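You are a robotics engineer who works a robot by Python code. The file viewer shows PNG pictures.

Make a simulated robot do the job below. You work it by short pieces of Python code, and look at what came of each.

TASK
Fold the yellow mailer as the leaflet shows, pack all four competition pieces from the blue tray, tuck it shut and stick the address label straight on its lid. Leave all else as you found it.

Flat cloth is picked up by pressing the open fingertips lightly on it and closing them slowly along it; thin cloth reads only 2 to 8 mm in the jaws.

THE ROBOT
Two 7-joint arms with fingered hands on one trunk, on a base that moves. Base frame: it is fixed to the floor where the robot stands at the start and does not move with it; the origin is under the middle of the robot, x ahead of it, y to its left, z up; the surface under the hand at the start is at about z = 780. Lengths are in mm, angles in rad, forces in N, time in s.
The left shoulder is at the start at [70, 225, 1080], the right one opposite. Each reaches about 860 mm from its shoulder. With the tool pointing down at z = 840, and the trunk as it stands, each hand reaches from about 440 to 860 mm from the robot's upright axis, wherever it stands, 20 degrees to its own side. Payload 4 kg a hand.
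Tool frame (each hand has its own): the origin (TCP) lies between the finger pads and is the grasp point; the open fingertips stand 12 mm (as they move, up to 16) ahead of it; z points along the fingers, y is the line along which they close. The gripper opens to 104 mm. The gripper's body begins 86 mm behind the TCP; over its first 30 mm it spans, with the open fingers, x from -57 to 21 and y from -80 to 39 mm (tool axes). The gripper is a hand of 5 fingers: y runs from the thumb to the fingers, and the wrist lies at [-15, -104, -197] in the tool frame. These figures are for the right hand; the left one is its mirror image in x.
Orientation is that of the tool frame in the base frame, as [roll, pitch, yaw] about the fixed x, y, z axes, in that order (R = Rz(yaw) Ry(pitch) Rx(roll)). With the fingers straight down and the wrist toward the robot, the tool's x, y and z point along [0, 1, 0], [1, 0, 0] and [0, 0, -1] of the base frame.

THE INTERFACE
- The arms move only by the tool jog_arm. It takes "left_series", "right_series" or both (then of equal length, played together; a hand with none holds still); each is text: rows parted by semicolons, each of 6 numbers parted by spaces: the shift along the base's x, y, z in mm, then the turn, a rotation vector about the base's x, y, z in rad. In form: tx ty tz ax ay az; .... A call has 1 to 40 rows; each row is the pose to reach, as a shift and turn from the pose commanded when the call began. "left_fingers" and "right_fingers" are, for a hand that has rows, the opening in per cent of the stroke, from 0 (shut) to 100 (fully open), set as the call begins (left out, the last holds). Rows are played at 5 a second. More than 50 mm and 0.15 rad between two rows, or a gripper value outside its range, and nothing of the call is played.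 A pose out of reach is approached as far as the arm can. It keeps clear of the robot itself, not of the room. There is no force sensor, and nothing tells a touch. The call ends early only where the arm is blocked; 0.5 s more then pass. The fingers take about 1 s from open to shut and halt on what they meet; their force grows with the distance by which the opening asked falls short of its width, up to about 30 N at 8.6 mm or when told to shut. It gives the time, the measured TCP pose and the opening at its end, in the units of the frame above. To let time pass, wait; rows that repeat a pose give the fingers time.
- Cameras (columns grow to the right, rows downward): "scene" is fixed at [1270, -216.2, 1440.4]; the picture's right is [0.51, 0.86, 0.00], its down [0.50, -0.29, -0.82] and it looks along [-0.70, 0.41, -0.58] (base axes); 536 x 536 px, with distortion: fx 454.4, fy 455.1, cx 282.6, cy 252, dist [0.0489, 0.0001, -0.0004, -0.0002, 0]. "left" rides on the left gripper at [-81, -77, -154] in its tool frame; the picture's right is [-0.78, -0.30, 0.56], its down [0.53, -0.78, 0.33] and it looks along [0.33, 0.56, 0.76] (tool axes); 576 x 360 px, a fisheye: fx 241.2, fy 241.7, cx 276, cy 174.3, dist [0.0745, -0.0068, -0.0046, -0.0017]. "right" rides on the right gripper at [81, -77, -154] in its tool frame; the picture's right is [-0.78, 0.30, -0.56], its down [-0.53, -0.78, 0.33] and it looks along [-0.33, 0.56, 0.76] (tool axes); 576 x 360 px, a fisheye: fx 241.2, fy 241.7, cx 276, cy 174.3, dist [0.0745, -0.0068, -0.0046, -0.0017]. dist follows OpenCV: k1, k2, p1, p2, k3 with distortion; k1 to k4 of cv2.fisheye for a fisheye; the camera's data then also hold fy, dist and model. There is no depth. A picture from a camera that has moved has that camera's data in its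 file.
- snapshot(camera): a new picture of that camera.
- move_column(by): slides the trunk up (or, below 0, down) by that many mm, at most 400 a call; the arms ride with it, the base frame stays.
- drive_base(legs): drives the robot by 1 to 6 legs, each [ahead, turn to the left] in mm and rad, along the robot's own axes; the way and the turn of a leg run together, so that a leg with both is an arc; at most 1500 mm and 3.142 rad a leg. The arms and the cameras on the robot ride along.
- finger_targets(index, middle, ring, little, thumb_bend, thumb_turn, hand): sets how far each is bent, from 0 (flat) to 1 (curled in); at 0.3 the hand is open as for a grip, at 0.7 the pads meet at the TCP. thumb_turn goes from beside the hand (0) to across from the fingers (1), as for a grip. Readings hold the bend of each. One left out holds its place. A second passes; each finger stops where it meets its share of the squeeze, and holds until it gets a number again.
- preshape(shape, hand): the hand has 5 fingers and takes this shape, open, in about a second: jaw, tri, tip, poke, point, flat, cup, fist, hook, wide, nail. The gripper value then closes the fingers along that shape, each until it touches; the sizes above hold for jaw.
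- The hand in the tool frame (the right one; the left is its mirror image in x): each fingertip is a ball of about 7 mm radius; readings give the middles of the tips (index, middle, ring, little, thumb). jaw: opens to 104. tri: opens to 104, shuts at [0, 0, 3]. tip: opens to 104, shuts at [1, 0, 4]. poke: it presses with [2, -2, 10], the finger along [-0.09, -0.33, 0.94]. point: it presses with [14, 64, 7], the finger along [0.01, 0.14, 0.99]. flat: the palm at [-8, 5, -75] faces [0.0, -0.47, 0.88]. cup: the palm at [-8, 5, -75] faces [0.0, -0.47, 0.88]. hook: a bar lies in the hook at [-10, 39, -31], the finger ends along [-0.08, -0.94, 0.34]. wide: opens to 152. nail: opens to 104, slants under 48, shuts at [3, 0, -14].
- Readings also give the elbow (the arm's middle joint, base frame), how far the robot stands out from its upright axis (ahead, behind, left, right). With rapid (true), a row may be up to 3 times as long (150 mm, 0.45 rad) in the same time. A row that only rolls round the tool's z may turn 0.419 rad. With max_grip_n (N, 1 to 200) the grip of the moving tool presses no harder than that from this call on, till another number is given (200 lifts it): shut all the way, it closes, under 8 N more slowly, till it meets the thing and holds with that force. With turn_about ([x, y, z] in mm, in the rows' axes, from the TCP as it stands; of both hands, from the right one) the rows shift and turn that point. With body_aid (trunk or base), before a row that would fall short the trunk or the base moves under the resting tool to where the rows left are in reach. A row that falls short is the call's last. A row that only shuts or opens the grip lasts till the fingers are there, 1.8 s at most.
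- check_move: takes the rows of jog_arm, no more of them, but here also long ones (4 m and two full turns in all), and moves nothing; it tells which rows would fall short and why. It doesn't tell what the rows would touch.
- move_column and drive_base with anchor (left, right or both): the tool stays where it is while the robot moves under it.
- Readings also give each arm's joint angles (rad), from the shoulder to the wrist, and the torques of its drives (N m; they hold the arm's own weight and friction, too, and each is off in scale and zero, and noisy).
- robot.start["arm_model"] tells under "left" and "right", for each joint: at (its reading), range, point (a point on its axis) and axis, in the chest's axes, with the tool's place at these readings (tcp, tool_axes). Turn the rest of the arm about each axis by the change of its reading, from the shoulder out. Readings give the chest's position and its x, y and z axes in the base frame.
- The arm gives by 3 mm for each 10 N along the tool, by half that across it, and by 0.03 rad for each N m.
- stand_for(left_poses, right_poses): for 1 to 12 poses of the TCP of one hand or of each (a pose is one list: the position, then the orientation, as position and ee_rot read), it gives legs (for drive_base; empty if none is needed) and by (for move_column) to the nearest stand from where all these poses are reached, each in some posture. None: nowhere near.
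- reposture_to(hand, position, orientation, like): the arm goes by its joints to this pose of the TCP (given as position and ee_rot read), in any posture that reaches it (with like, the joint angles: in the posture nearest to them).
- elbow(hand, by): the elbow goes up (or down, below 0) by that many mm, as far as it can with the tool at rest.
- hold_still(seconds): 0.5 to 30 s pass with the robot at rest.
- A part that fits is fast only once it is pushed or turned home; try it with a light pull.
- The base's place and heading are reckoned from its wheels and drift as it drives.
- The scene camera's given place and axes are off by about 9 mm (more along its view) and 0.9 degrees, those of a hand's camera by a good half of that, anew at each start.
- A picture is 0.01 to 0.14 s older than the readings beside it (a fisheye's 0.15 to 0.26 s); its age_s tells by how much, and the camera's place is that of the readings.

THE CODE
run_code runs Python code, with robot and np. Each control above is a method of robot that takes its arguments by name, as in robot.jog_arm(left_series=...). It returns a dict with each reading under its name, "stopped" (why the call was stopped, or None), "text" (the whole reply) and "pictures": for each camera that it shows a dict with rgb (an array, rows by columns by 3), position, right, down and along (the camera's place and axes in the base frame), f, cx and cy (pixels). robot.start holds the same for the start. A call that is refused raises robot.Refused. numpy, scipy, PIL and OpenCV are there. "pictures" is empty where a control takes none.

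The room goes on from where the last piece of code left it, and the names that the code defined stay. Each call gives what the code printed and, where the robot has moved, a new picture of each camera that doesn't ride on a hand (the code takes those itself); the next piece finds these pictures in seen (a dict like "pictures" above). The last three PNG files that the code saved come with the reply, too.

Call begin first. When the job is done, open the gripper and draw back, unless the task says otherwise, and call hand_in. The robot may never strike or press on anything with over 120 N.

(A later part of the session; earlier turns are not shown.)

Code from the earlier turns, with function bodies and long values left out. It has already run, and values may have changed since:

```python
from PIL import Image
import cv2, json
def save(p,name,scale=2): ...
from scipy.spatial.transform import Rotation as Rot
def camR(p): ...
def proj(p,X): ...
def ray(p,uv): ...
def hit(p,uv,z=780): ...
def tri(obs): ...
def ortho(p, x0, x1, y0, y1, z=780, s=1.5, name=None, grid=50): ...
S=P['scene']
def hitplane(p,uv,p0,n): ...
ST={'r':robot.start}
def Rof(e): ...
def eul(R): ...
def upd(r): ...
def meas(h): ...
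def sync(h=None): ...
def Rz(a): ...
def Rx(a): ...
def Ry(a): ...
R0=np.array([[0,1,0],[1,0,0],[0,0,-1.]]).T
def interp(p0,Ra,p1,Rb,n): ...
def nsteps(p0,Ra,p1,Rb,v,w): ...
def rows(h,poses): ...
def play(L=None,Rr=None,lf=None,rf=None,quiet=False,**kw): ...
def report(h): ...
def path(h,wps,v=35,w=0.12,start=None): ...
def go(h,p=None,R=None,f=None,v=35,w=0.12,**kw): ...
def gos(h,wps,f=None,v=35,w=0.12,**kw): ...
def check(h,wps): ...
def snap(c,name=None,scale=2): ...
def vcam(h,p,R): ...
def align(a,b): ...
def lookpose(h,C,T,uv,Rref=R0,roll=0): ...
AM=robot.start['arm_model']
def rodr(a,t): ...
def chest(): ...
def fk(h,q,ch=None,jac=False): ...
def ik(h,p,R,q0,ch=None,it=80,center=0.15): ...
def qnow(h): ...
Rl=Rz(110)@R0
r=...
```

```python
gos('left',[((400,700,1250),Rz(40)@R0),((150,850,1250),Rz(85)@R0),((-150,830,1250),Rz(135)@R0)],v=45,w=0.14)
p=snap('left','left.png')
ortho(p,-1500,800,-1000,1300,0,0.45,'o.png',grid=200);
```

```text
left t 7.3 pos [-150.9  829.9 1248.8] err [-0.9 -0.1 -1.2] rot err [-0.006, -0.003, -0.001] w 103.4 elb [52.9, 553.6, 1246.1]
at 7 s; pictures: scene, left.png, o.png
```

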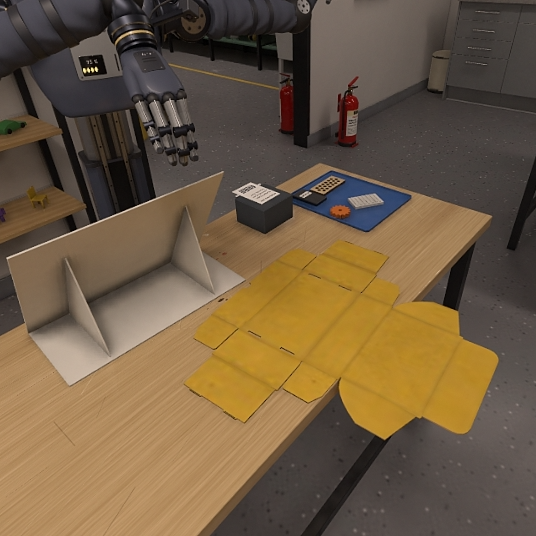

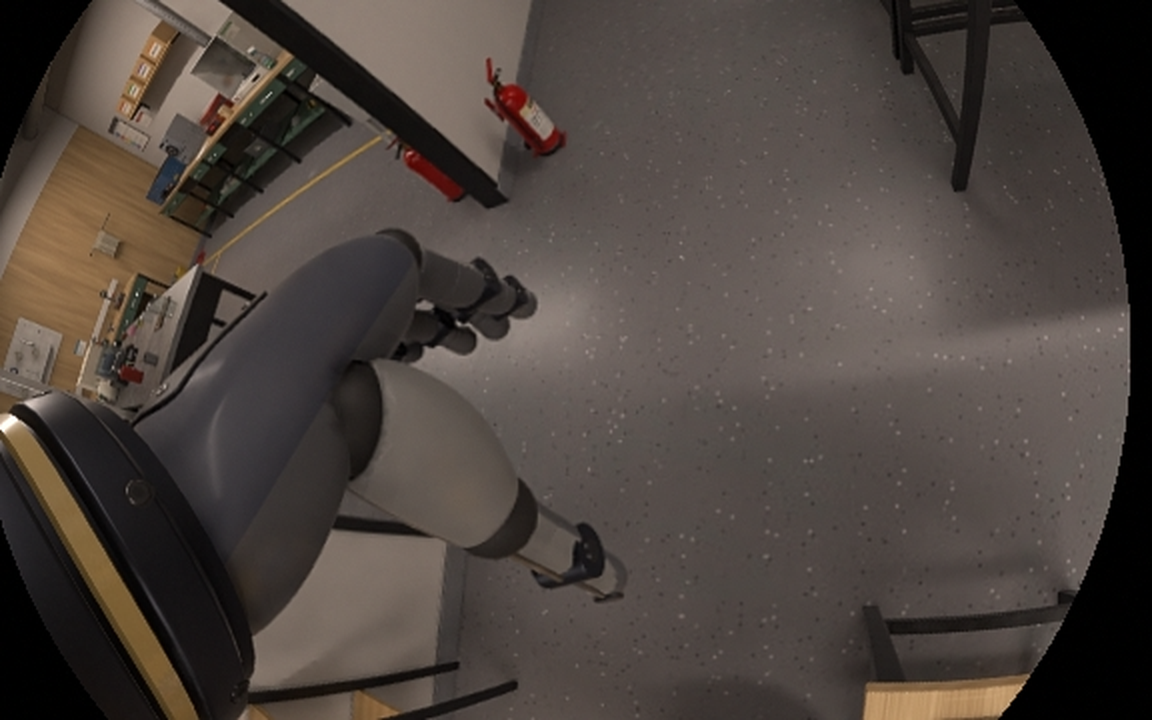

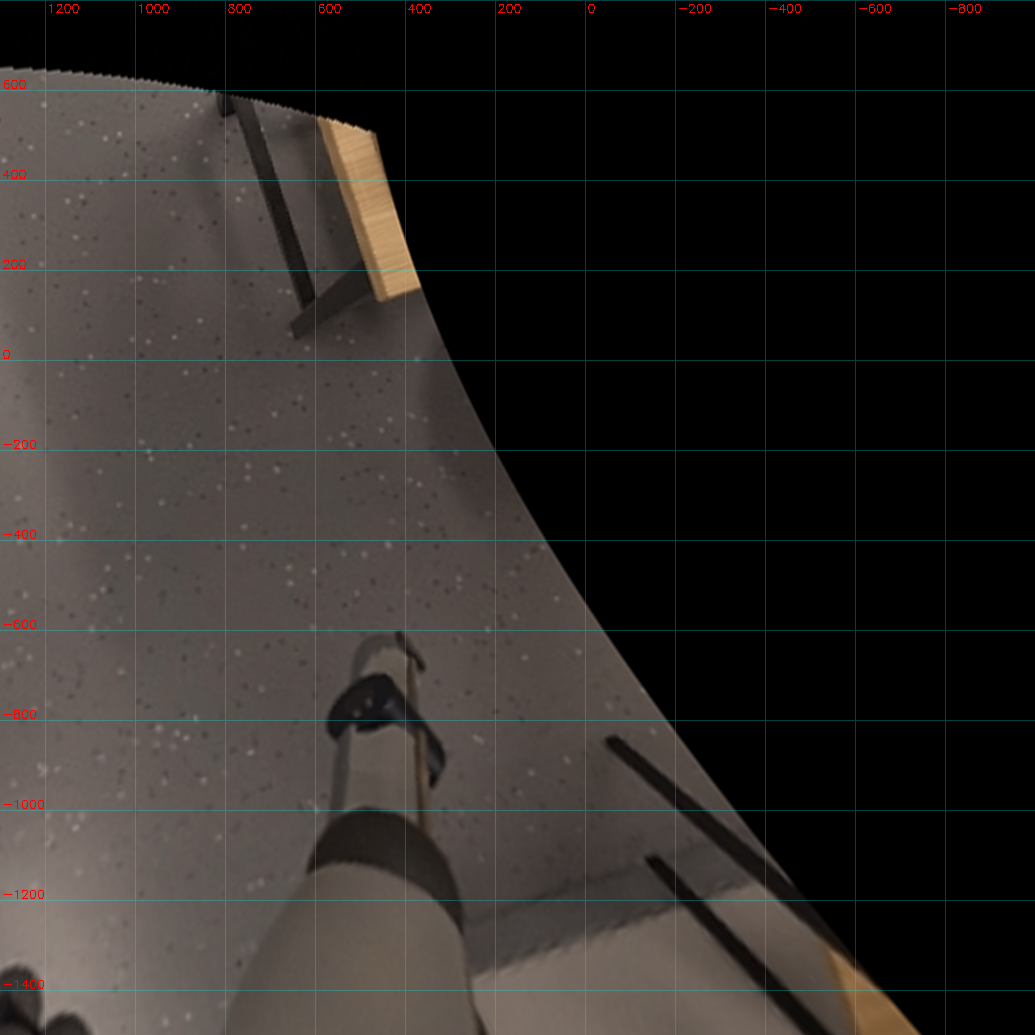

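```python
gos('left',[((150,850,1250),Rz(85)@R0),((400,700,1250),Rz(40)@R0),((480,450,1220),Rz(10)@R0)],v=45,w=0.14)
r=upd(robot.drive_base(legs=[[0,0.335],[-200,0]])); print(r['text']); sync()
for C in [(230,-20,1100),(230,-100,1080),(200,-100,1050)]:
  for roll in (0,30,-30):
    p,R=lookpose('left',C,(455,-95,905),(370,150),roll=roll)
    q,e,pts,m=ik('left',p,R,qnow('left')); print(C,roll,p,q,round(e,1),round(m,2),pts[3],pts[5])
```

```text
left t 11.7 pos [ 479.6  447.1 1221.2] err [-0.4 -2.9  1.2] rot err [0.005, 0.006, 0.005] w 103.4 elb [95.9, 551.9, 1334.7]
t: 14.9
left_position: [108.7, 513.7, 1220.9]
left_ee_rot: [3.14, -0.002, 2.091]
left_width: 103.4
left_shape: jaw
left_bend: [0.3, 0.3, 0.3, 0.3, 0.3, 0.97]
left_fingertips: [[-6.2, 58.2, 3.5], [10.8, 58.8, 3.9], [27.6, 60.6, 0.1], [43.3, 57.8, -18.8], [0.4, -57.8, 1.7]]
left_joint angles: [-0.127, 1.703, 0.459, 1.93, 1.45, -1.293, 0.611]
left_joint torques: [6.19, 15.36, 6.74, -1.27, -0.54, 0.97, 0.1]
left_elbow: [-288.6, 481.1, 1335.6]
right_position: [359.7, 114.3, 1172.7]
right_ee_rot: [3.14, 0.0, 1.912]
right_width: 103.6
right_shape: jaw
right_bend: [0.3, 0.3, 0.3, 0.3, 0.3, 0.97]
right_fingertips: [[5.9, 58.4, 3.1], [-10.5, 59.0, 4.0], [-29.0, 58.6, -0.3], [-43.2, 57.0, -19.1], [-0.7, -59.3, 1.4]]
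right_joint angles: [1.52, 0.318, -1.244, 1.663, -2.222, 1.684, -1.944]
right_joint torques: [18.35, 0.81, 5.48, 1.21, -0.94, -0.38, -0.15]
right_elbow: [275.2, -230.6, 1277.6]
trunk travel left (down, up): [-780.0, 160.0]
robot x, y, heading: [-195.6, -70.0, 0.347]
stands out: [659.0, 270.0, 619.0, 379.0]
chest position: [-191.6, -68.2, 1285.6]
chest axes: [[0.9419, 0.3358, -0.0008], [-0.3358, 0.9419, -0.0002], [0.0007, 0.0004, 1.0]]
(230, -20, 1100) 0 [362.67  23.94 971.3 ] [-1.13  2.55  0.86  1.99  0.06 -0.94  2.34] 371.1 0.02 [ -13.86  417.1  1393.19] [ 174.15  226.97 1235.22]
(230, -20, 1100) 30 [ 391.08   17.57 1006.54] [-1.13  2.55  0.94  1.91  0.14 -0.79  1.75] 360.1 0.02 [ -13.6   416.32 1394.56] [ 196.68  230.03 1262.18]
(230, -20, 1100) -30 [331.74   7.52 941.93] [-1.13  2.55  0.81  2.1   0.06 -1.14  2.9 ] 419.0 0.02 [ -14.04  417.56 1392.45] [ 143.93  214.23 1218.8 ]
(230, -100, 1080) 0 [357.78  -8.98 972.84] [-1.13  2.55  0.95  2.13  0.26 -1.52  2.28] 503.9 0.02 [ -13.58  416.21 1394.76] [ 141.23  188.37 1251.33]
(230, -100, 1080) 30 [ 385.44  -17.71 1008.16] [-1.13  2.55  1.02  2.05  0.32 -1.35  1.67] 487.6 0.02 [ -13.45  415.51 1396.13] [ 165.43  191.51 1276.64]
(230, -100, 1080) -30 [331.45 -23.85 938.57] [-1.13  2.55  0.9   2.25  0.28 -1.79  2.95] 586.3 0.02 [ -13.72  416.71 1393.86] [ 106.31  178.63 1234.6 ]
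(200, -100, 1050) 0 [341.82  -9.07 962.17] [-1.13  2.55  0.87  2.26  0.07 -1.87  2.41] 579.5 0.02 [ -13.8   416.95 1393.44] [ 102.12  180.58 1228.7 ]
(200, -100, 1050) 30 [ 364.13  -17.75 1001.11] [-1.13  2.55  0.96  2.18  0.12 -1.65  1.79] 531.3 0.02 [ -13.55  416.09 1394.99] [ 127.79  179.18 1252.34]
(200, -100, 1050) -30 [320.69 -23.99 924.49] [-1.13  2.55  0.84  2.32  0.09 -1.99  2.98] 631.4 0.02 [ -13.93  417.3  1392.87] [  85.04  178.55 1220.66]
at 15 s; pictures: scene
```

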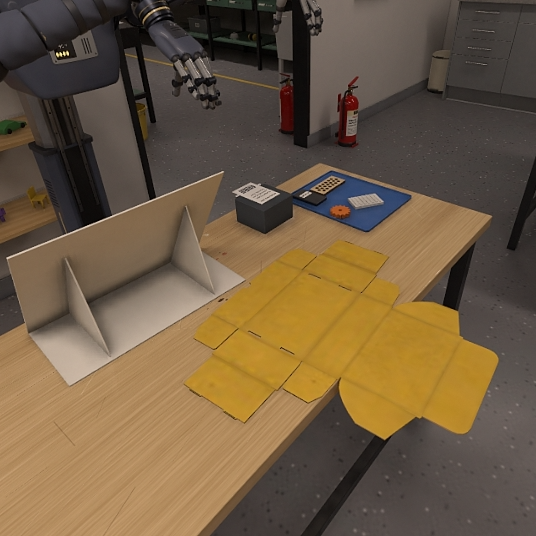

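```python
go('right',(520,-330,1200),Rz(-10)@R0,v=45,w=0.14)
qn={'left':np.array([0.4,0.5,-0.5,1.6,0,-1.2,0.3])}
for C in [(230,-20,1100),(230,-100,1080),(200,-100,1050)]:
  for roll in (0,30,-30):
    p,R=lookpose('left',C,(455,-95,905),(370,150),roll=roll)
    q,e,pts,m=ik('left',p,R,qn['left']); print(C,roll,p,q,round(e,1),round(m,2),pts[3],pts[5])
q,e,pts,m=ik('left',np.array([300,250,1130.]),Rz(0)@Ry(-15)@R0,qn['left']); print(q,e,m,pts[3])
```

```text
right t 17.7 pos [ 519.  -330.1 1199. ] err [-1.  -0.1 -1. ] rot err [0.004, 0.004, 0.004] w 103.6 elb [178.6, -494.1, 1281.9]
(230, -20, 1100) 0 [362.67  23.94 971.3 ] [ 0.52  0.11 -0.84  1.72  0.12 -1.01  0.61] 0.0 0.51 [ -44.04  246.19 1009.22] [ 201.28   86.47 1113.02]
(230, -20, 1100) 30 [ 391.08   17.57 1006.54] [ 0.73  0.12 -0.95  1.65  0.28 -0.99  0.18] 0.0 0.52 [   4.58  263.91 1049.64] [ 231.9    78.38 1151.46]
(230, -20, 1100) -30 [331.74   7.52 941.93] [ 0.36  0.08 -0.82  1.78 -0.04 -1.04  1.11] 0.0 0.48 [-85.86 221.01 983.69] [ 167.49   69.67 1080.51]
(230, -100, 1080) 0 [357.78  -8.98 972.84] [ 0.58 -0.   -1.07  1.68 -0.28 -1.24  0.87] 0.0 0.4 [ -17.94  213.36 1018.  ] [ 182.34   -4.81 1111.57]
(230, -100, 1080) 30 [ 385.44  -17.71 1008.16] [ 0.8  -0.02 -1.17  1.6  -0.08 -1.24  0.44] 0.0 0.38 [  34.01  224.05 1064.59] [ 212.36  -15.51 1149.86]
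(230, -100, 1080) -30 [331.45 -23.85 938.57] [ 0.42 -0.03 -1.05  1.69 -0.45 -1.26  1.38] 0.0 0.38 [-60.18 189.72 990.74] [ 153.4   -19.88 1073.94]
(200, -100, 1050) 0 [341.82  -9.07 962.17] [ 0.42  0.03 -1.06  1.73 -0.52 -1.09  0.92] 0.0 0.43 [-63.39 206.7  991.02] [ 148.28   -4.79 1074.29]
(200, -100, 1050) 30 [ 364.13  -17.75 1001.11] [ 0.63  0.01 -1.15  1.71 -0.33 -1.15  0.46] 0.0 0.41 [  -7.55  221.28 1026.94] [ 172.5   -15.42 1116.5 ]
(200, -100, 1050) -30 [320.69 -23.99 924.49] [ 0.27 -0.01 -1.03  1.69 -0.69 -1.07  1.46] 0.0 0.39 [-103.93  181.2   972.99] [ 125.05  -19.91 1032.91]
[ 0.83  0.61 -0.6   2.06  0.66 -1.45  0.53] 2.0645995710060765e-13 0.4534716457251915 [ -60.15  407.9  1112.63]
at 18 s; pictures: scene
```

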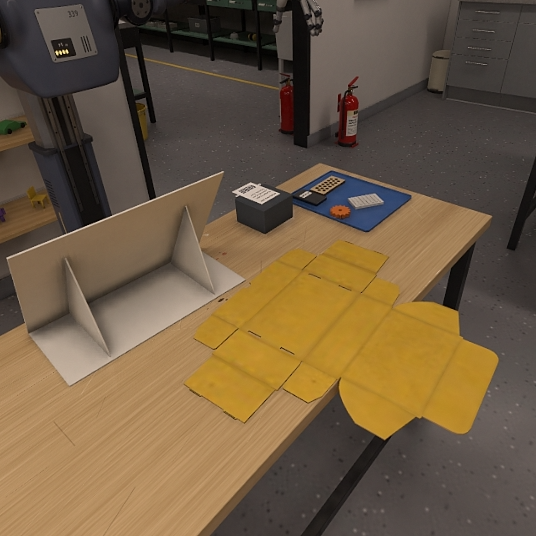

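```python
def repost(h,p,R,like=None):
    kw=dict(hand=h,position=[float(x) for x in p],orientation=[float(x) for x in eul(R)])
    if like is not None: kw['like']=[float(x) for x in like]
    r=upd(robot.reposture_to(**kw))
    if r['stopped']: print('STOPPED',r['stopped'])
    sync(h); print(h,r[h+'_position'],r[h+'_joint angles'],r[h+'_elbow']); return r
repost('left',(300,250,1130),Ry(-15)@R0,q)
p,R=lookpose('left',(190,-90,1070),(455,-95,905),(375,140),roll=15); print(p)
r=check('left',[((p[0],p[1],1100),R),(p,R)])
if 'fall short' not in r['text']:
    gos('left',[((p[0],p[1],1100),R),(p,R)])
    pl=snap('left','left.png')
```

```text
left [300.5, 249.7, 1130.4] [0.899, 0.679, -0.705, 2.053, 0.702, -1.389, 0.593] [-64.3, 424.9, 1136.2]
[337.84   1.46 993.36]
every row is in reach
left fingertips at the last pose, as now bent (base frame): [[388.0, -14.0, 1016.0], [391.0, 3.0, 1020.0], [391.0, 18.0, 1028.0], [380.0, 30.0, 1046.0], [287.0, 13.0, 964.0]]
left t 23.2 pos [335.    0.9 992. ] err [-2.84 -0.56 -1.36] rot err [0.002, -0.005, 0.003] w 103.4 elb [11.3, 274.6, 1056.9]
at 23 s; pictures: scene, left.png
```

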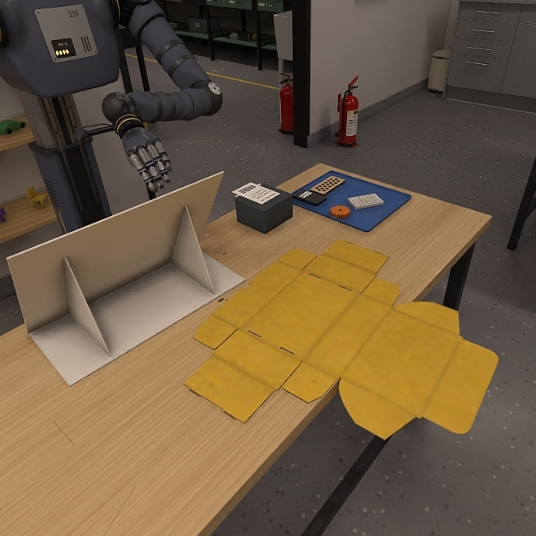

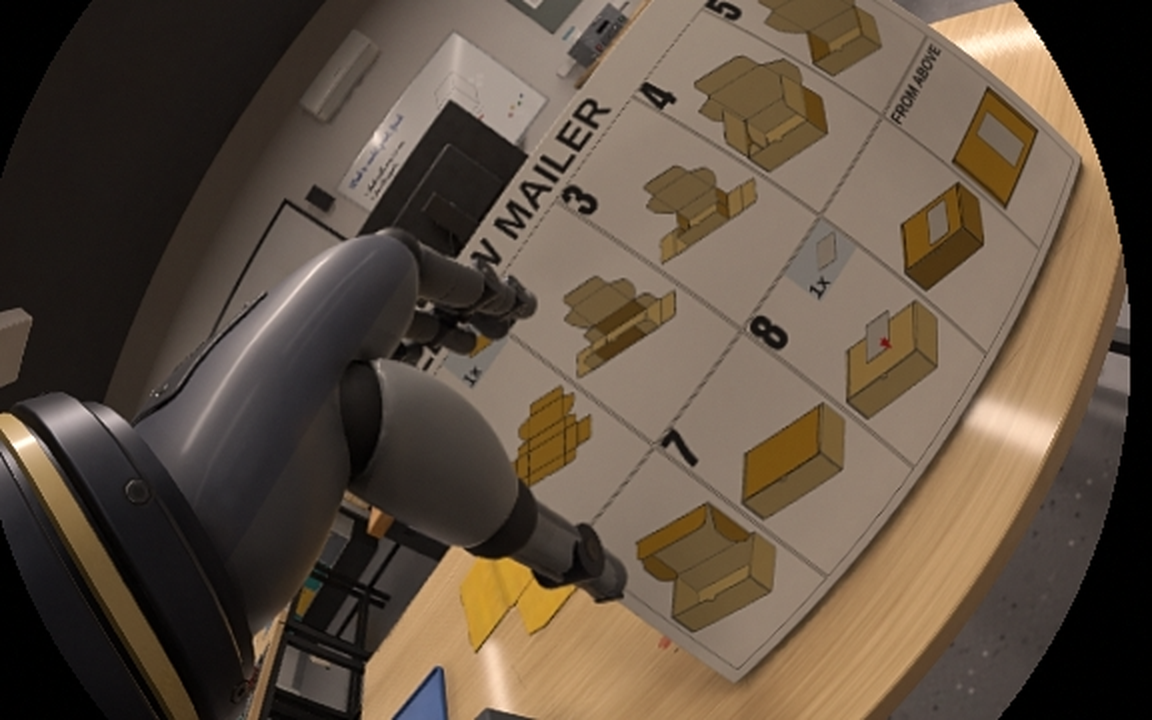

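```python
def rectplane(p,O,U,V,w,h,s=3,name=None):
    uu,vv=np.meshgrid(np.arange(int(w*s))/s,np.arange(int(h*s))/s)
    X=O+uu.reshape(-1,1)*U+vv.reshape(-1,1)*V
    uv=proj(p,X).astype(np.float32)
    im=cv2.remap(p['rgb'],uv[:,0].reshape(uu.shape),uv[:,1].reshape(uu.shape),cv2.INTER_LANCZOS4)
    if name: Image.fromarray(im).save(name)
    return im
b=hit(pl,[(737/2,682/2),(1083/2,160/2)],782); print(b)
U=b[1]-b[0]; U/=np.linalg.norm(U); N=np.cross([0,0,1],U)
Vv=-(np.cos(np.radians(23))*np.array([0,0,1])+np.sin(np.radians(23))*N)
O=b[0]-Vv*280-U*10
views=[pl]
for C,T in [((260,-150,1010),(475,-200,905)),((200,40,1010),(420,10,905))]:
    p,R=lookpose('left',C,T,(390,150),roll=15); 
    nrm=np.cross(U,Vv); tips=p+np.array(ST['r']['left_fingertips'])@R.T
    print(p,(tips-b[0])@nrm)
    r=check('left',[(p,R)])
    if 'fall short' not in r['text'] and np.abs((tips-b[0])@nrm).min()>35:
        go('left',p,R); views.append(snap('left'))
for i,v in enumerate(views):
    im=rectplane(v,O,U,Vv,440,290,3); im=np.clip(im.astype(float)*1.5,0,255).astype(np.uint8); Image.fromarray(im).save(f'leaf{i}.png')
```

```text
[[ 310.38   81.01  782.  ]
 [ 411.42 -335.35  782.  ]]
[428.   -87.57 946.96] [ 27.97  34.03  36.88  24.56 -16.88]
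every row is in reach
left fingertips at the last pose, as now bent (base frame): [[472.0, -104.0, 980.0], [476.0, -87.0, 982.0], [477.0, -70.0, 987.0], [465.0, -55.0, 1001.0], [384.0, -77.0, 908.0]]
[364.39 116.62 953.43] [ 13.75  18.45  19.85   5.79 -32.27]
every row is in reach
left fingertips at the last pose, as now bent (base frame): [[409.0, 101.0, 986.0], [412.0, 118.0, 989.0], [412.0, 134.0, 995.0], [399.0, 149.0, 1010.0], [321.0, 127.0, 914.0]]
at 23 s; pictures: scene, leaf0.png
```

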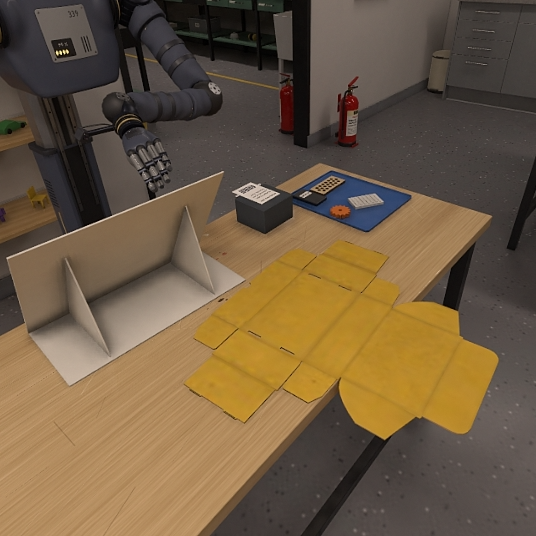

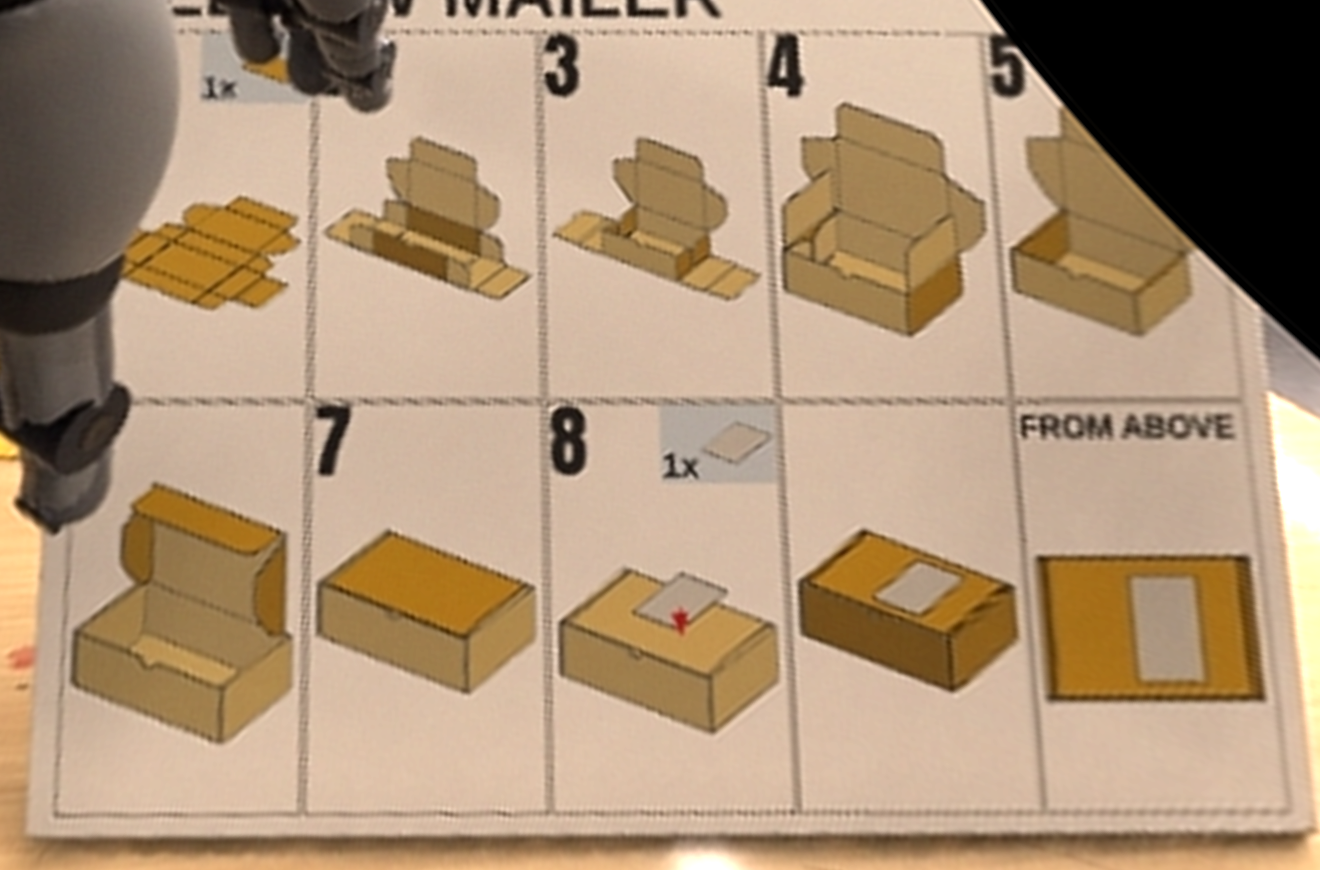

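```python
views=[]
for C,T,uv in [((200,-170,1070),(480,-220,930),(370,170)),((150,20,1070),(420,0,930),(400,130))]:
    p,R=lookpose('left',C,T,uv,roll=15); 
    tips=p+np.array(ST['r']['left_fingertips'])@R.T
    print(p,(tips-b[0])@nrm)
    r=check('left',[(p,R)])
    if 'fall short' not in r['text'] and ((tips-b[0])@nrm).max()<-25:
        go('left',p,R); views.append(snap('left'))
O=b[0]-Vv*330-U*10
for i,v in enumerate(views):
    im=rectplane(v,O,U,Vv,450,340,2.8); im=np.clip(im.astype(float)*1.5,0,255).astype(np.uint8); Image.fromarray(im).save(f'leaf{i+1}.png')
```

```text
[ 372.76 -120.29 1008.53] [-54.92 -47.88 -44.06 -55.17 -95.54]
every row is in reach
left fingertips at the last pose, as now bent (base frame): [[415.0, -141.0, 1042.0], [421.0, -125.0, 1043.0], [423.0, -108.0, 1049.0], [412.0, -92.0, 1063.0], [330.0, -105.0, 970.0]]
left t 24.5 pos [ 372.2 -123.  1006.5] err [-0.56 -2.71 -2.03] rot err [-0.002, -0.006, 0.006] w 103.4 elb [38.1, 213.3, 1072.6]
[ 299.74  119.92 1009.26] [ -59.53  -56.89  -57.35  -73.26 -116.19]
every row is in reach
left fingertips at the last pose, as now bent (base frame): [[348.0, 108.0, 1039.0], [349.0, 125.0, 1042.0], [347.0, 141.0, 1049.0], [334.0, 152.0, 1066.0], [252.0, 127.0, 973.0]]
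left t 26.6 pos [ 298.4  120.4 1007.2] err [-1.34  0.48 -2.06] rot err [-0.0, -0.007, 0.0] w 103.4 elb [-55.2, 380.8, 1085.5]
at 27 s; pictures: scene, leaf1.png, leaf2.png
```

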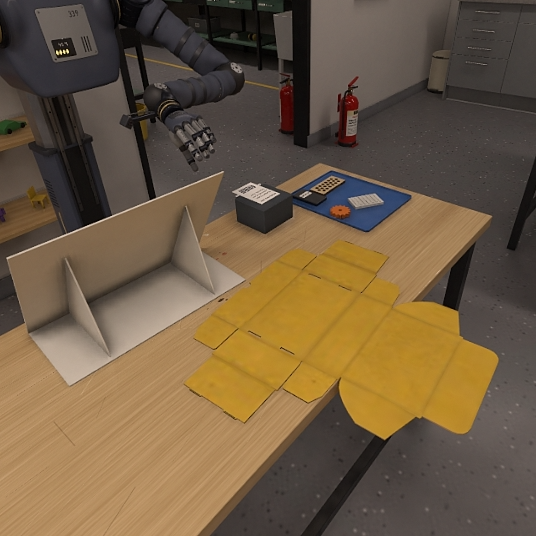

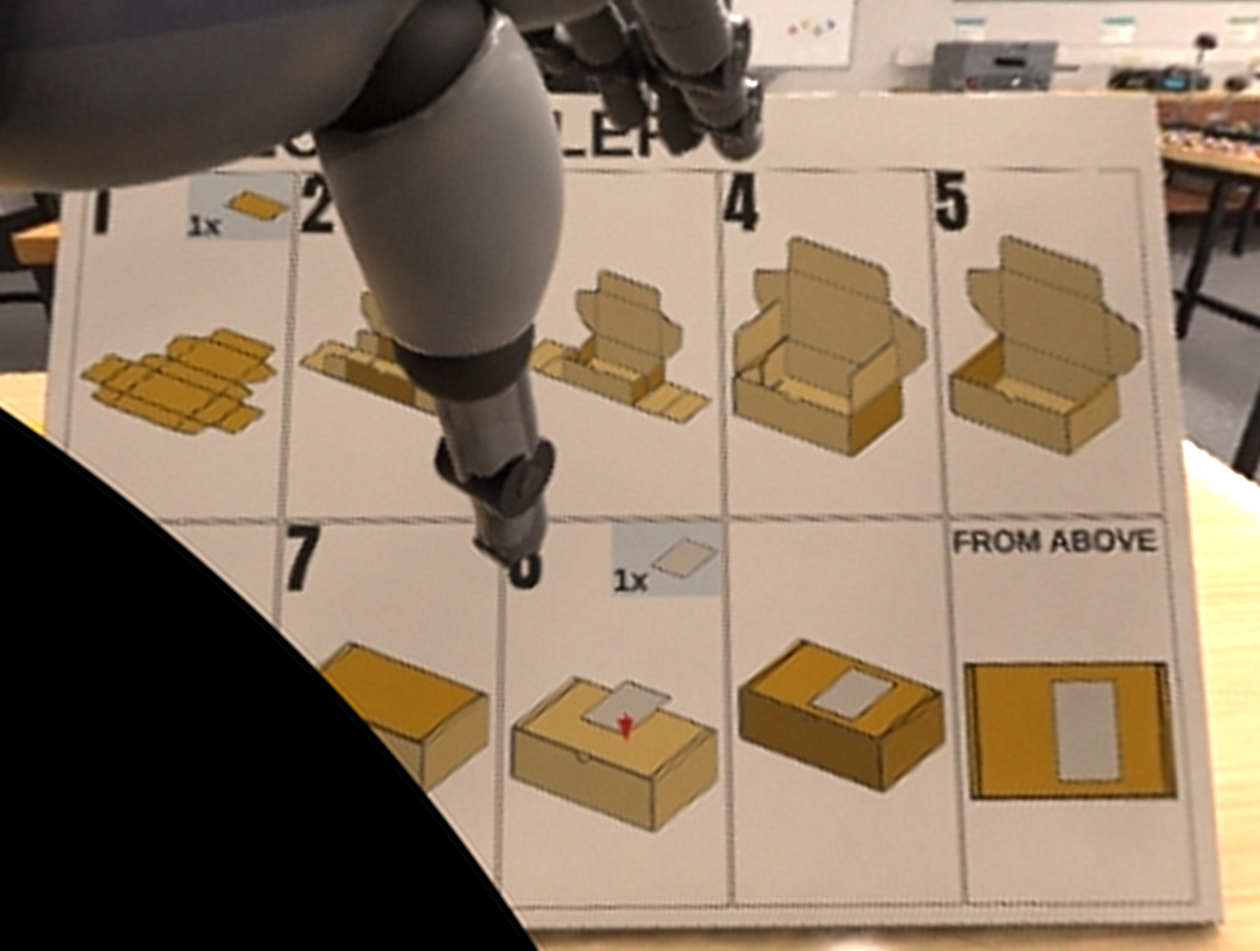

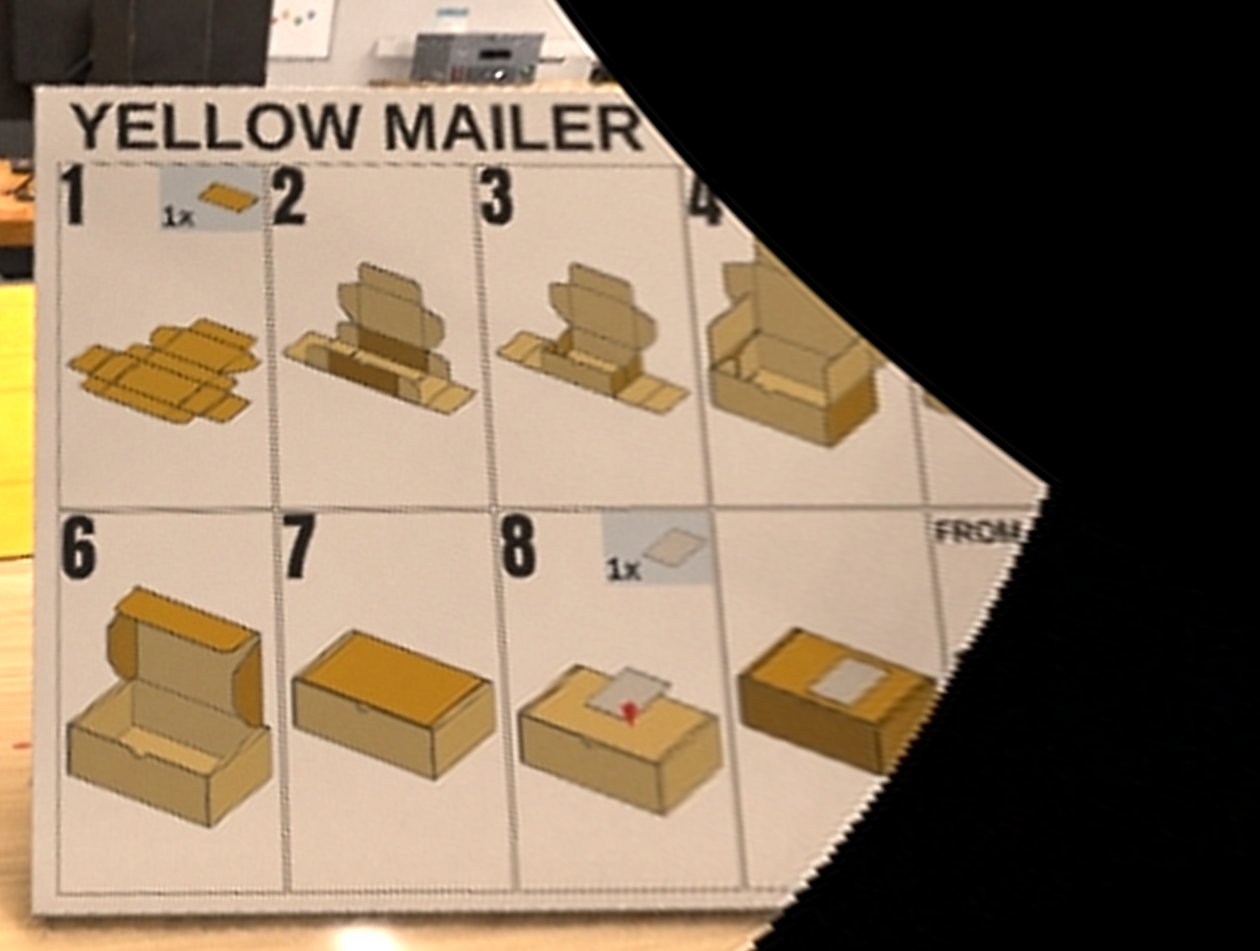

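```python
go('left',(250,330,1200),Rz(20)@Ry(-10)@R0,v=45)
nT=np.array([0.944,0.331,0]); lT=np.array([-0.331,0.944,0])
for z in (100,150,200,250,300):
    x=hit(S,[(312,535),(378,445)],z); print(z,x@nT,x@lT)
p=snap('left','left.png')
```

```text
left t 28.4 pos [ 246.7  330.8 1198.5] err [-3.3  0.8 -1.5] rot err [-0.007, -0.006, 0.003] w 103.4 elb [-92.9, 471.9, 1222.9]
100 [813.96 817.54] [-131.09  211.18]
150 [825.65 829.1 ] [-149.5   180.01]
200 [837.34 840.65] [-167.9   148.84]
250 [849.03 852.21] [-186.3   117.67]
300 [860.72 863.76] [-204.71   86.5 ]
at 28 s; pictures: scene, left.png
```

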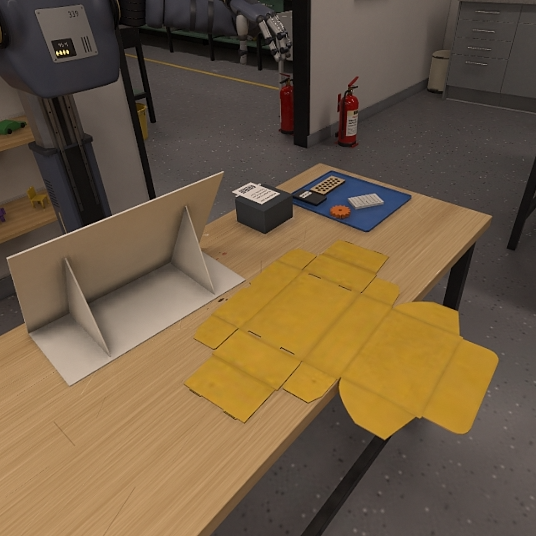

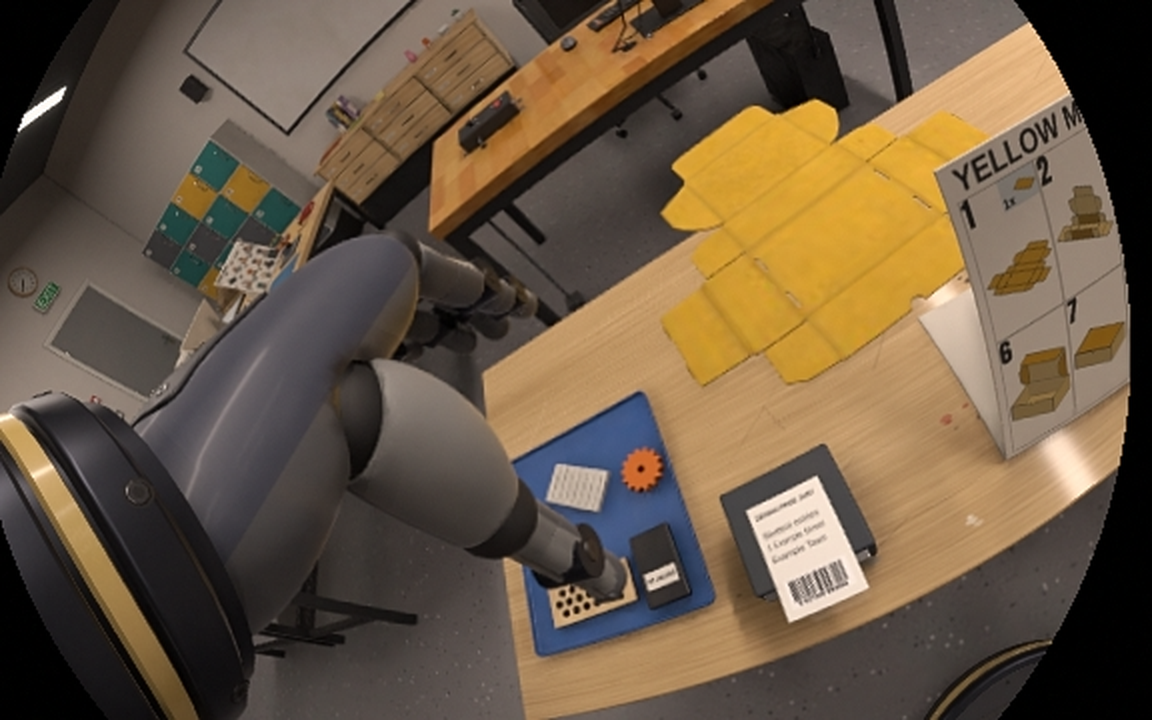

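```python
x,y,hd=ST['r']['robot x, y, heading']
tx,ty=70,-70
a=np.arctan2(ty-y,tx-x); d=np.hypot(tx-x,ty-y)
print(ST['r']['right_position'],ST['r']['right_elbow'],ST['r']['left_elbow'])
r=upd(robot.drive_base(legs=[[0,float(a-hd)],[float(d),0],[0,float(0.40-a)]])); print(r['text']); sync()
```

```text
[521.0, -330.9, 1200.3] [179.3, -494.6, 1282.6] [-92.9, 471.9, 1222.9]
t: 33.0
left_position: [497.1, 356.6, 1197.6]
left_ee_rot: [2.962, 0.002, 1.985]
left_width: 103.4
left_shape: jaw
left_bend: [0.3, 0.3, 0.3, 0.3, 0.3, 0.97]
left_fingertips: [[-6.2, 58.2, 3.5], [10.8, 58.8, 3.9], [27.6, 60.6, 0.1], [43.3, 57.8, -18.8], [0.4, -57.8, 1.7]]
left_joint angles: [1.194, 0.913, -0.81, 2.108, 0.876, -1.621, 0.913]
left_joint torques: [11.7, 2.54, 5.78, 1.3, -0.92, 0.99, 0.12]
left_elbow: [148.3, 477.5, 1223.3]
right_position: [810.3, -286.6, 1199.4]
right_ee_rot: [-3.14, -0.001, 1.461]
right_width: 103.6
right_shape: jaw
right_bend: [0.3, 0.3, 0.3, 0.3, 0.3, 0.97]
right_fingertips: [[5.9, 58.4, 3.1], [-10.5, 59.0, 4.0], [-29.0, 58.6, -0.3], [-43.2, 57.0, -19.1], [-0.7, -59.3, 1.4]]
right_joint angles: [1.449, 1.194, -1.072, 1.553, -2.094, 1.503, -2.367]
right_joint torques: [13.3, 1.98, 5.3, 1.24, -0.78, -0.64, -0.13]
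right_elbow: [477.7, -470.7, 1278.3]
trunk travel left (down, up): [-783.0, 157.0]
robot x, y, heading: [81.9, -68.3, 0.404]
stands out: [650.0, 270.0, 556.0, 592.0]
chest position: [82.2, -69.4, 1287.8]
chest axes: [[0.9196, 0.393, -0.0004], [-0.393, 0.9196, -0.0006], [0.0001, 0.0007, 1.0]]
at 33 s; pictures: scene
```

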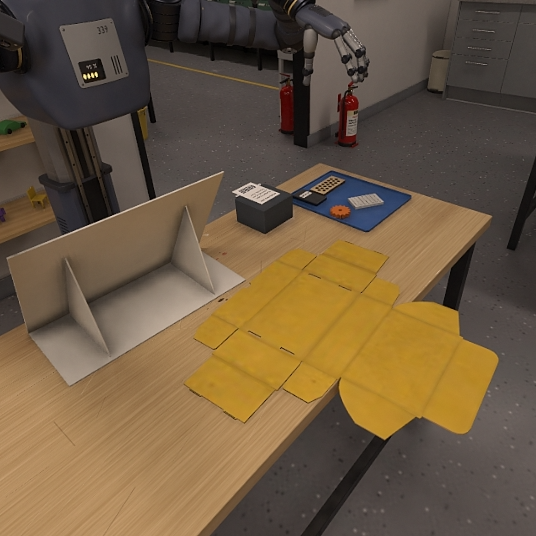

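```python
HD=23.0
RD=Rz(HD)@R0
def view(h,C,T,uv=(380,150),roll=0,Rref=None,dry=False):
    p,R=lookpose(h,C,T,uv,Rref=RD if Rref is None else Rref,roll=roll)
    q,e,pts,m=ik(h,p,R,qnow(h))
    print('view',p,'ik',round(e,1),round(m,2),'elb',pts[3],'wr',pts[5])
    if dry: return p,R
    r=robot.check_move(**{h+'_series':rows(h,[(p,R)])})
    if 'fall short' in r['text']: print(r['text'][:300]); return None
    go(h,p,R,v=45,w=0.14); upd(robot.hold_still(seconds=0.5))
    v=snap(h); v['tcp']=meas(h); return v
VS=[]
for C,T,roll in [((560,260,1160),(680,170,780),30),((680,260,1130),(760,200,780),30),((520,380,1080),(620,280,780),0),((640,120,1110),(700,60,780),30)]:
    v=view('left',C,T,roll=roll)
    if v: VS.append(v)
for i,v in enumerate(VS[:3]): save(v,f'v{i}.png')
```

```text
view [628.15 313.95 991.06] ik 0.0 0.84 elb [ 252.92  405.89 1172.85] wr [ 559.7   364.35 1197.98]
left t 34.8 pos [629.  311.5 991.8] err [ 0.85 -2.45  0.74] rot err [-0.002, 0.003, -0.0] w 103.4 elb [254.5, 395.2, 1161.5]
view [733.25 324.16 959.29] ik 24.9 0.02 elb [ 372.18  250.98 1231.89] wr [ 659.34  351.28 1169.16]
left hand would fall short: row 1 (row 1: the arm is stretched; short by 20.0 mm and 0.017 rad; no clear posture reaches the last pose from here; it does with the base 100.0 mm ahead and 0.0 to the left; it does with the tool turned by [0.279, -0.436, -0.052] rad about the base axes; with body_aid t
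view [546.26 413.56 894.85] ik 0.0 0.92 elb [ 171.07  428.22 1125.48] wr [ 475.81  480.55 1096.31]
left t 36.5 pos [542.8 414.8 895.2] err [-3.46  1.24  0.35] rot err [-0.003, 0.0, -0.002] w 103.4 elb [168.8, 432.4, 1125.2]
view [685.92 182.08 936.41] ik 0.0 0.47 elb [ 341.18  290.32 1171.51] wr [ 643.67  222.61 1152.31]
left t 38.9 pos [684.5 181.  937.3] err [-1.42 -1.08  0.89] rot err [0.002, -0.002, -0.002] w 103.5 elb [339.7, 285.8, 1163.9]
at 39 s; pictures: scene, v0.png, v1.png, v2.png
```

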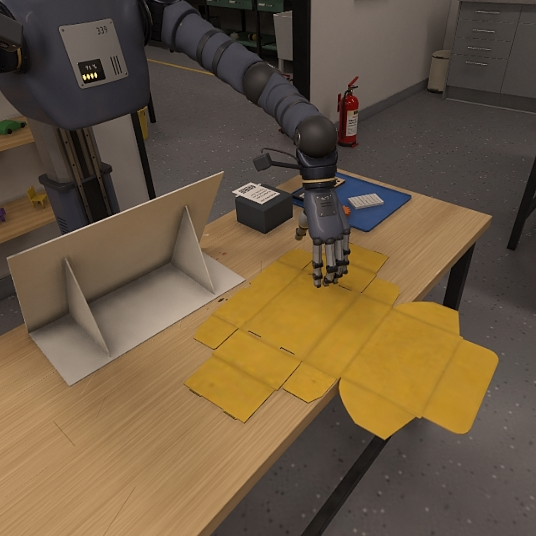

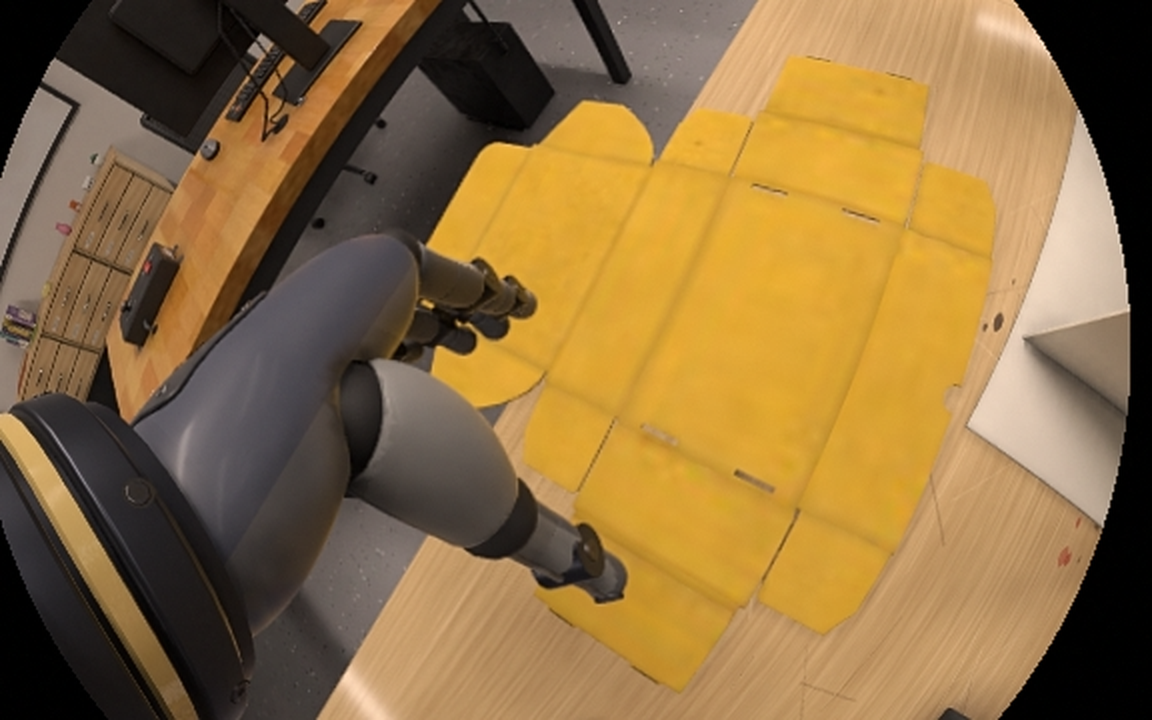

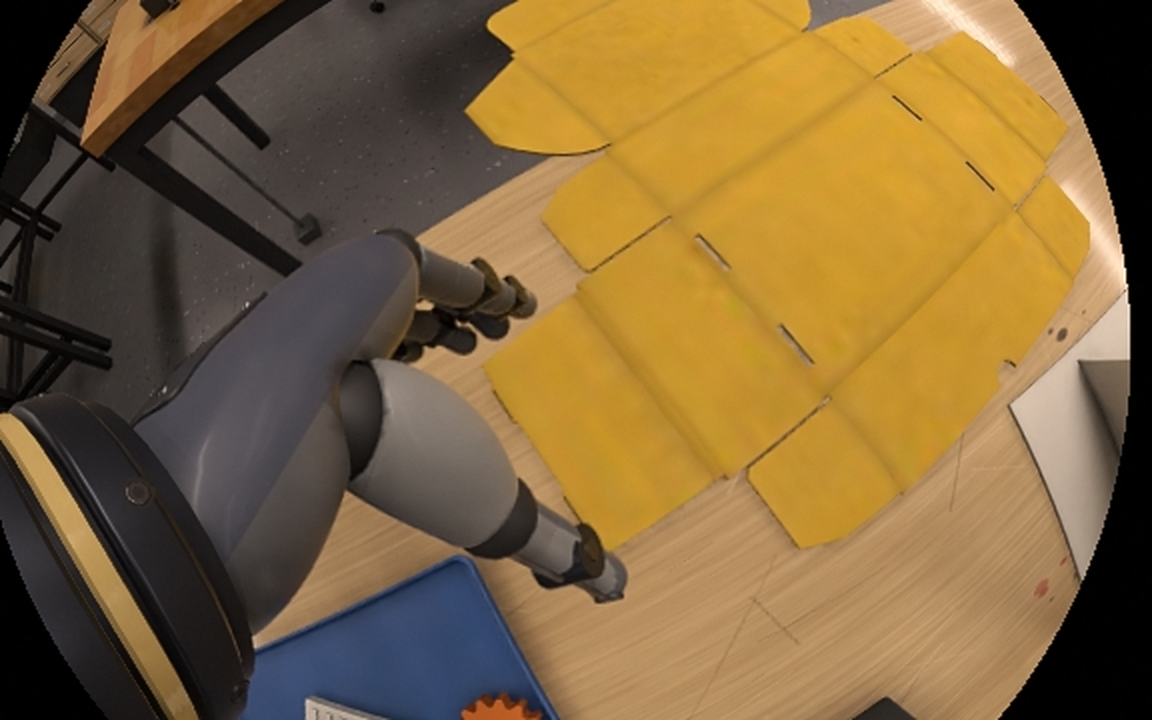

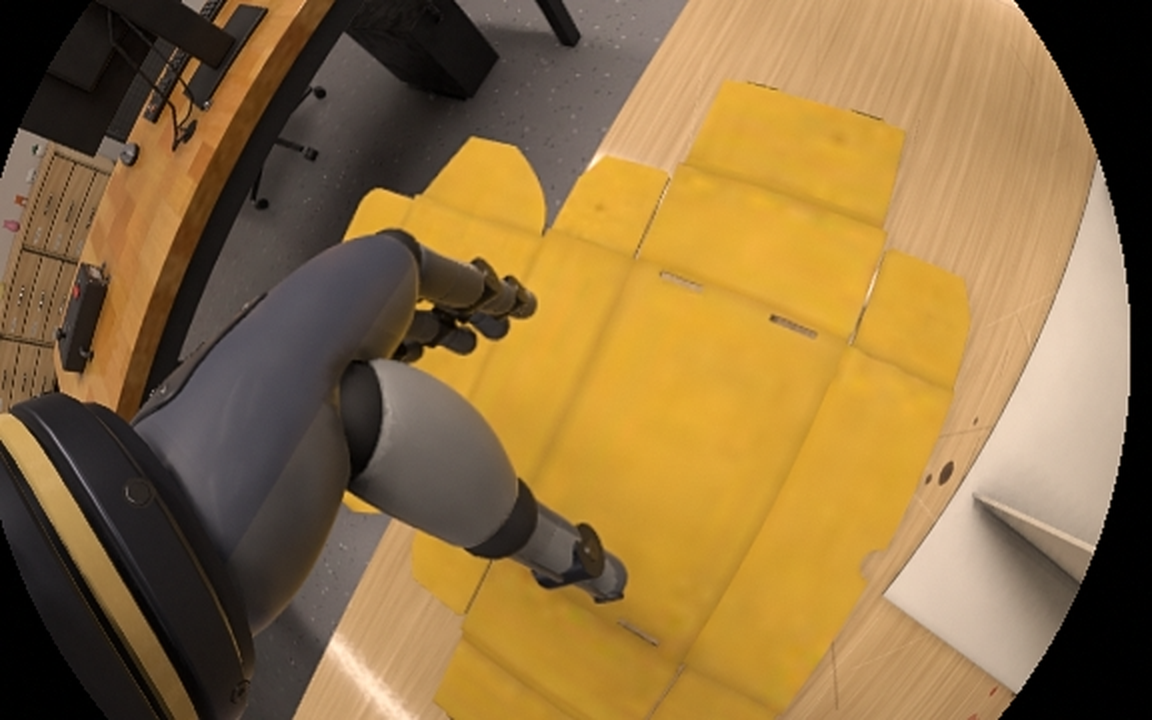

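```python
for C,T,roll in [((600,200,1090),(680,170,780),65),((480,250,1120),(660,200,780),-15),((560,380,1030),(640,200,780),20)]:
    v=view('left',C,T,roll=roll)
    if v: VS.append(v)
go('left',(420,480,1120),RD,v=45,w=0.14)
VR=[]
for C,T,roll in [((600,20,1180),(700,120,780),-30),((620,100,1130),(690,180,780),0),((660,-40,1130),(700,100,780),-55)]:
    view('right',C,T,uv=(190,150),roll=roll,dry=True)
```

```text
view [704.63 252.77 940.46] ik 0.0 0.51 elb [ 338.79  301.64 1180.96] wr [ 647.27  276.27 1155.39]
left t 40.8 pos [703.9 251.7 940.3] err [-0.73 -1.07 -0.16] rot err [-0.002, -0.003, 0.003] w 103.5 elb [334.4, 300.0, 1176.5]
view [511.58 303.08 940.33] ik 0.0 0.65 elb [ 115.19  440.   1115.61] wr [ 405.21  330.64 1135.19]
left t 43.7 pos [510.8 301.2 940.9] err [-0.78 -1.88  0.57] rot err [0.003, -0.003, 0.006] w 103.5 elb [116.1, 437.3, 1110.2]
view [618.38 363.81 849.93] ik 14.9 0.02 elb [ 318.26  321.44 1161.15] wr [ 549.03  480.5  1027.35]
left hand would fall short: row 1 (row 1: joint 4 at its end (1 is at the shoulder); short by 9.0 mm and 0.035 rad; the last pose is in reach with the trunk moved by -50.0 mm; with body_aid the robot looks for a place from which the rows are in reach)
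left fingertips at the last pose, as now bent (b
left t 45.8 pos [ 419.   477.9 1119.9] err [-1.  -2.1 -0.1] rot err [0.001, -0.005, -0.002] w 103.5 elb [21.9, 490.3, 1230.9]
view [ 703.98    7.33 1020.55] ik 0.0 0.26 elb [ 554.44 -332.23 1291.27] wr [ 665.28  -47.82 1233.85]
view [682.87  61.21 954.1 ] ik 0.0 0.85 elb [ 557.45 -286.01 1230.53] wr [ 651.38    3.34 1167.87]
view [759.06   5.88 973.54] ik 183.1 0.02 elb [ 551.95 -299.36 1213.11] wr [ 757.34  -67.86 1186.81]
at 46 s; pictures: scene
```

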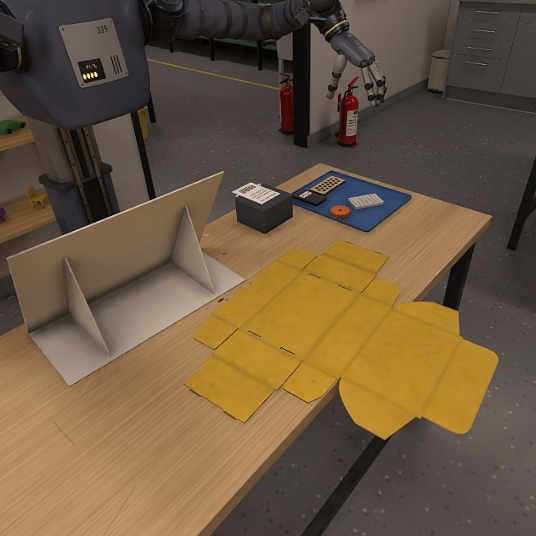

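```python
SC=snap('scene')
go('right',(720,0,1150),RD,v=45,w=0.14)
for C,T,roll in [((600,20,1180),(700,120,780),-30),((620,100,1130),(690,180,780),0),((560,140,1160),(690,180,780),25),((620,120,1120),(640,130,780),-25)]:
    v=view('right',C,T,uv=(190,150),roll=roll)
    if v: VR.append(v)
go('right',(720,0,1150),RD,v=45,w=0.14)
ims=[ortho(v,400,1100,-150,550,780,0.8) for v in VS+VR+[SC]]
while len(ims)%3: ims.append(ims[0]*0)
M=np.vstack([np.hstack(ims[i:i+3]) for i in range(0,len(ims),3)]); Image.fromarray(M).save('o.png'); print(len(VS),len(VR))
```

```text
right t 47.7 pos [ 720.1   -2.9 1148.2] err [ 0.1 -2.9 -1.8] rot err [-0.001, 0.002, -0.005] w 103.6 elb [548.4, -342.9, 1255.6]
view [ 703.98    7.33 1020.55] ik 0.0 0.26 elb [ 554.9  -332.51 1290.73] wr [ 665.3   -47.83 1233.85]
right t 49.2 pos [ 706.4    7.1 1022. ] err [ 2.42 -0.23  1.45] rot err [-0.0, 0.003, 0.002] w 103.6 elb [544.5, -330.3, 1211.2]
view [682.87  61.21 954.1 ] ik 0.0 0.85 elb [ 557.82 -286.25 1229.88] wr [ 651.4     3.34 1167.86]
right t 50.9 pos [683.8  61.1 955.4] err [ 0.93 -0.11  1.3 ] rot err [0.001, -0.001, 0.001] w 103.6 elb [541.6, -286.6, 1171.7]
view [607.1   75.39 986.78] ik 0.0 0.65 elb [ 564.07 -262.01 1266.13] wr [ 540.93   40.03 1197.51]
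right t 52.6 pos [605.4  76.6 986.9] err [-1.7   1.21  0.12] rot err [0.005, -0.004, -0.005] w 103.6 elb [539.4, -269.3, 1165.7]
view [687.19  65.04 950.11] ik 0.0 0.25 elb [ 560.47 -219.42 1245.12] wr [ 687.97   54.62 1173.55]
right t 54.9 pos [686.5  66.7 950. ] err [-0.69  1.66 -0.11] rot err [-0.003, 0.003, -0.002] w 103.6 elb [551.1, -221.5, 1190.7]
right t 56.9 pos [ 719.4   -2.2 1148.5] err [-0.6 -2.2 -1.5] rot err [0.002, 0.0, 0.003] w 103.6 elb [550.7, -343.3, 1255.2]
5 4
at 57 s; pictures: scene
```

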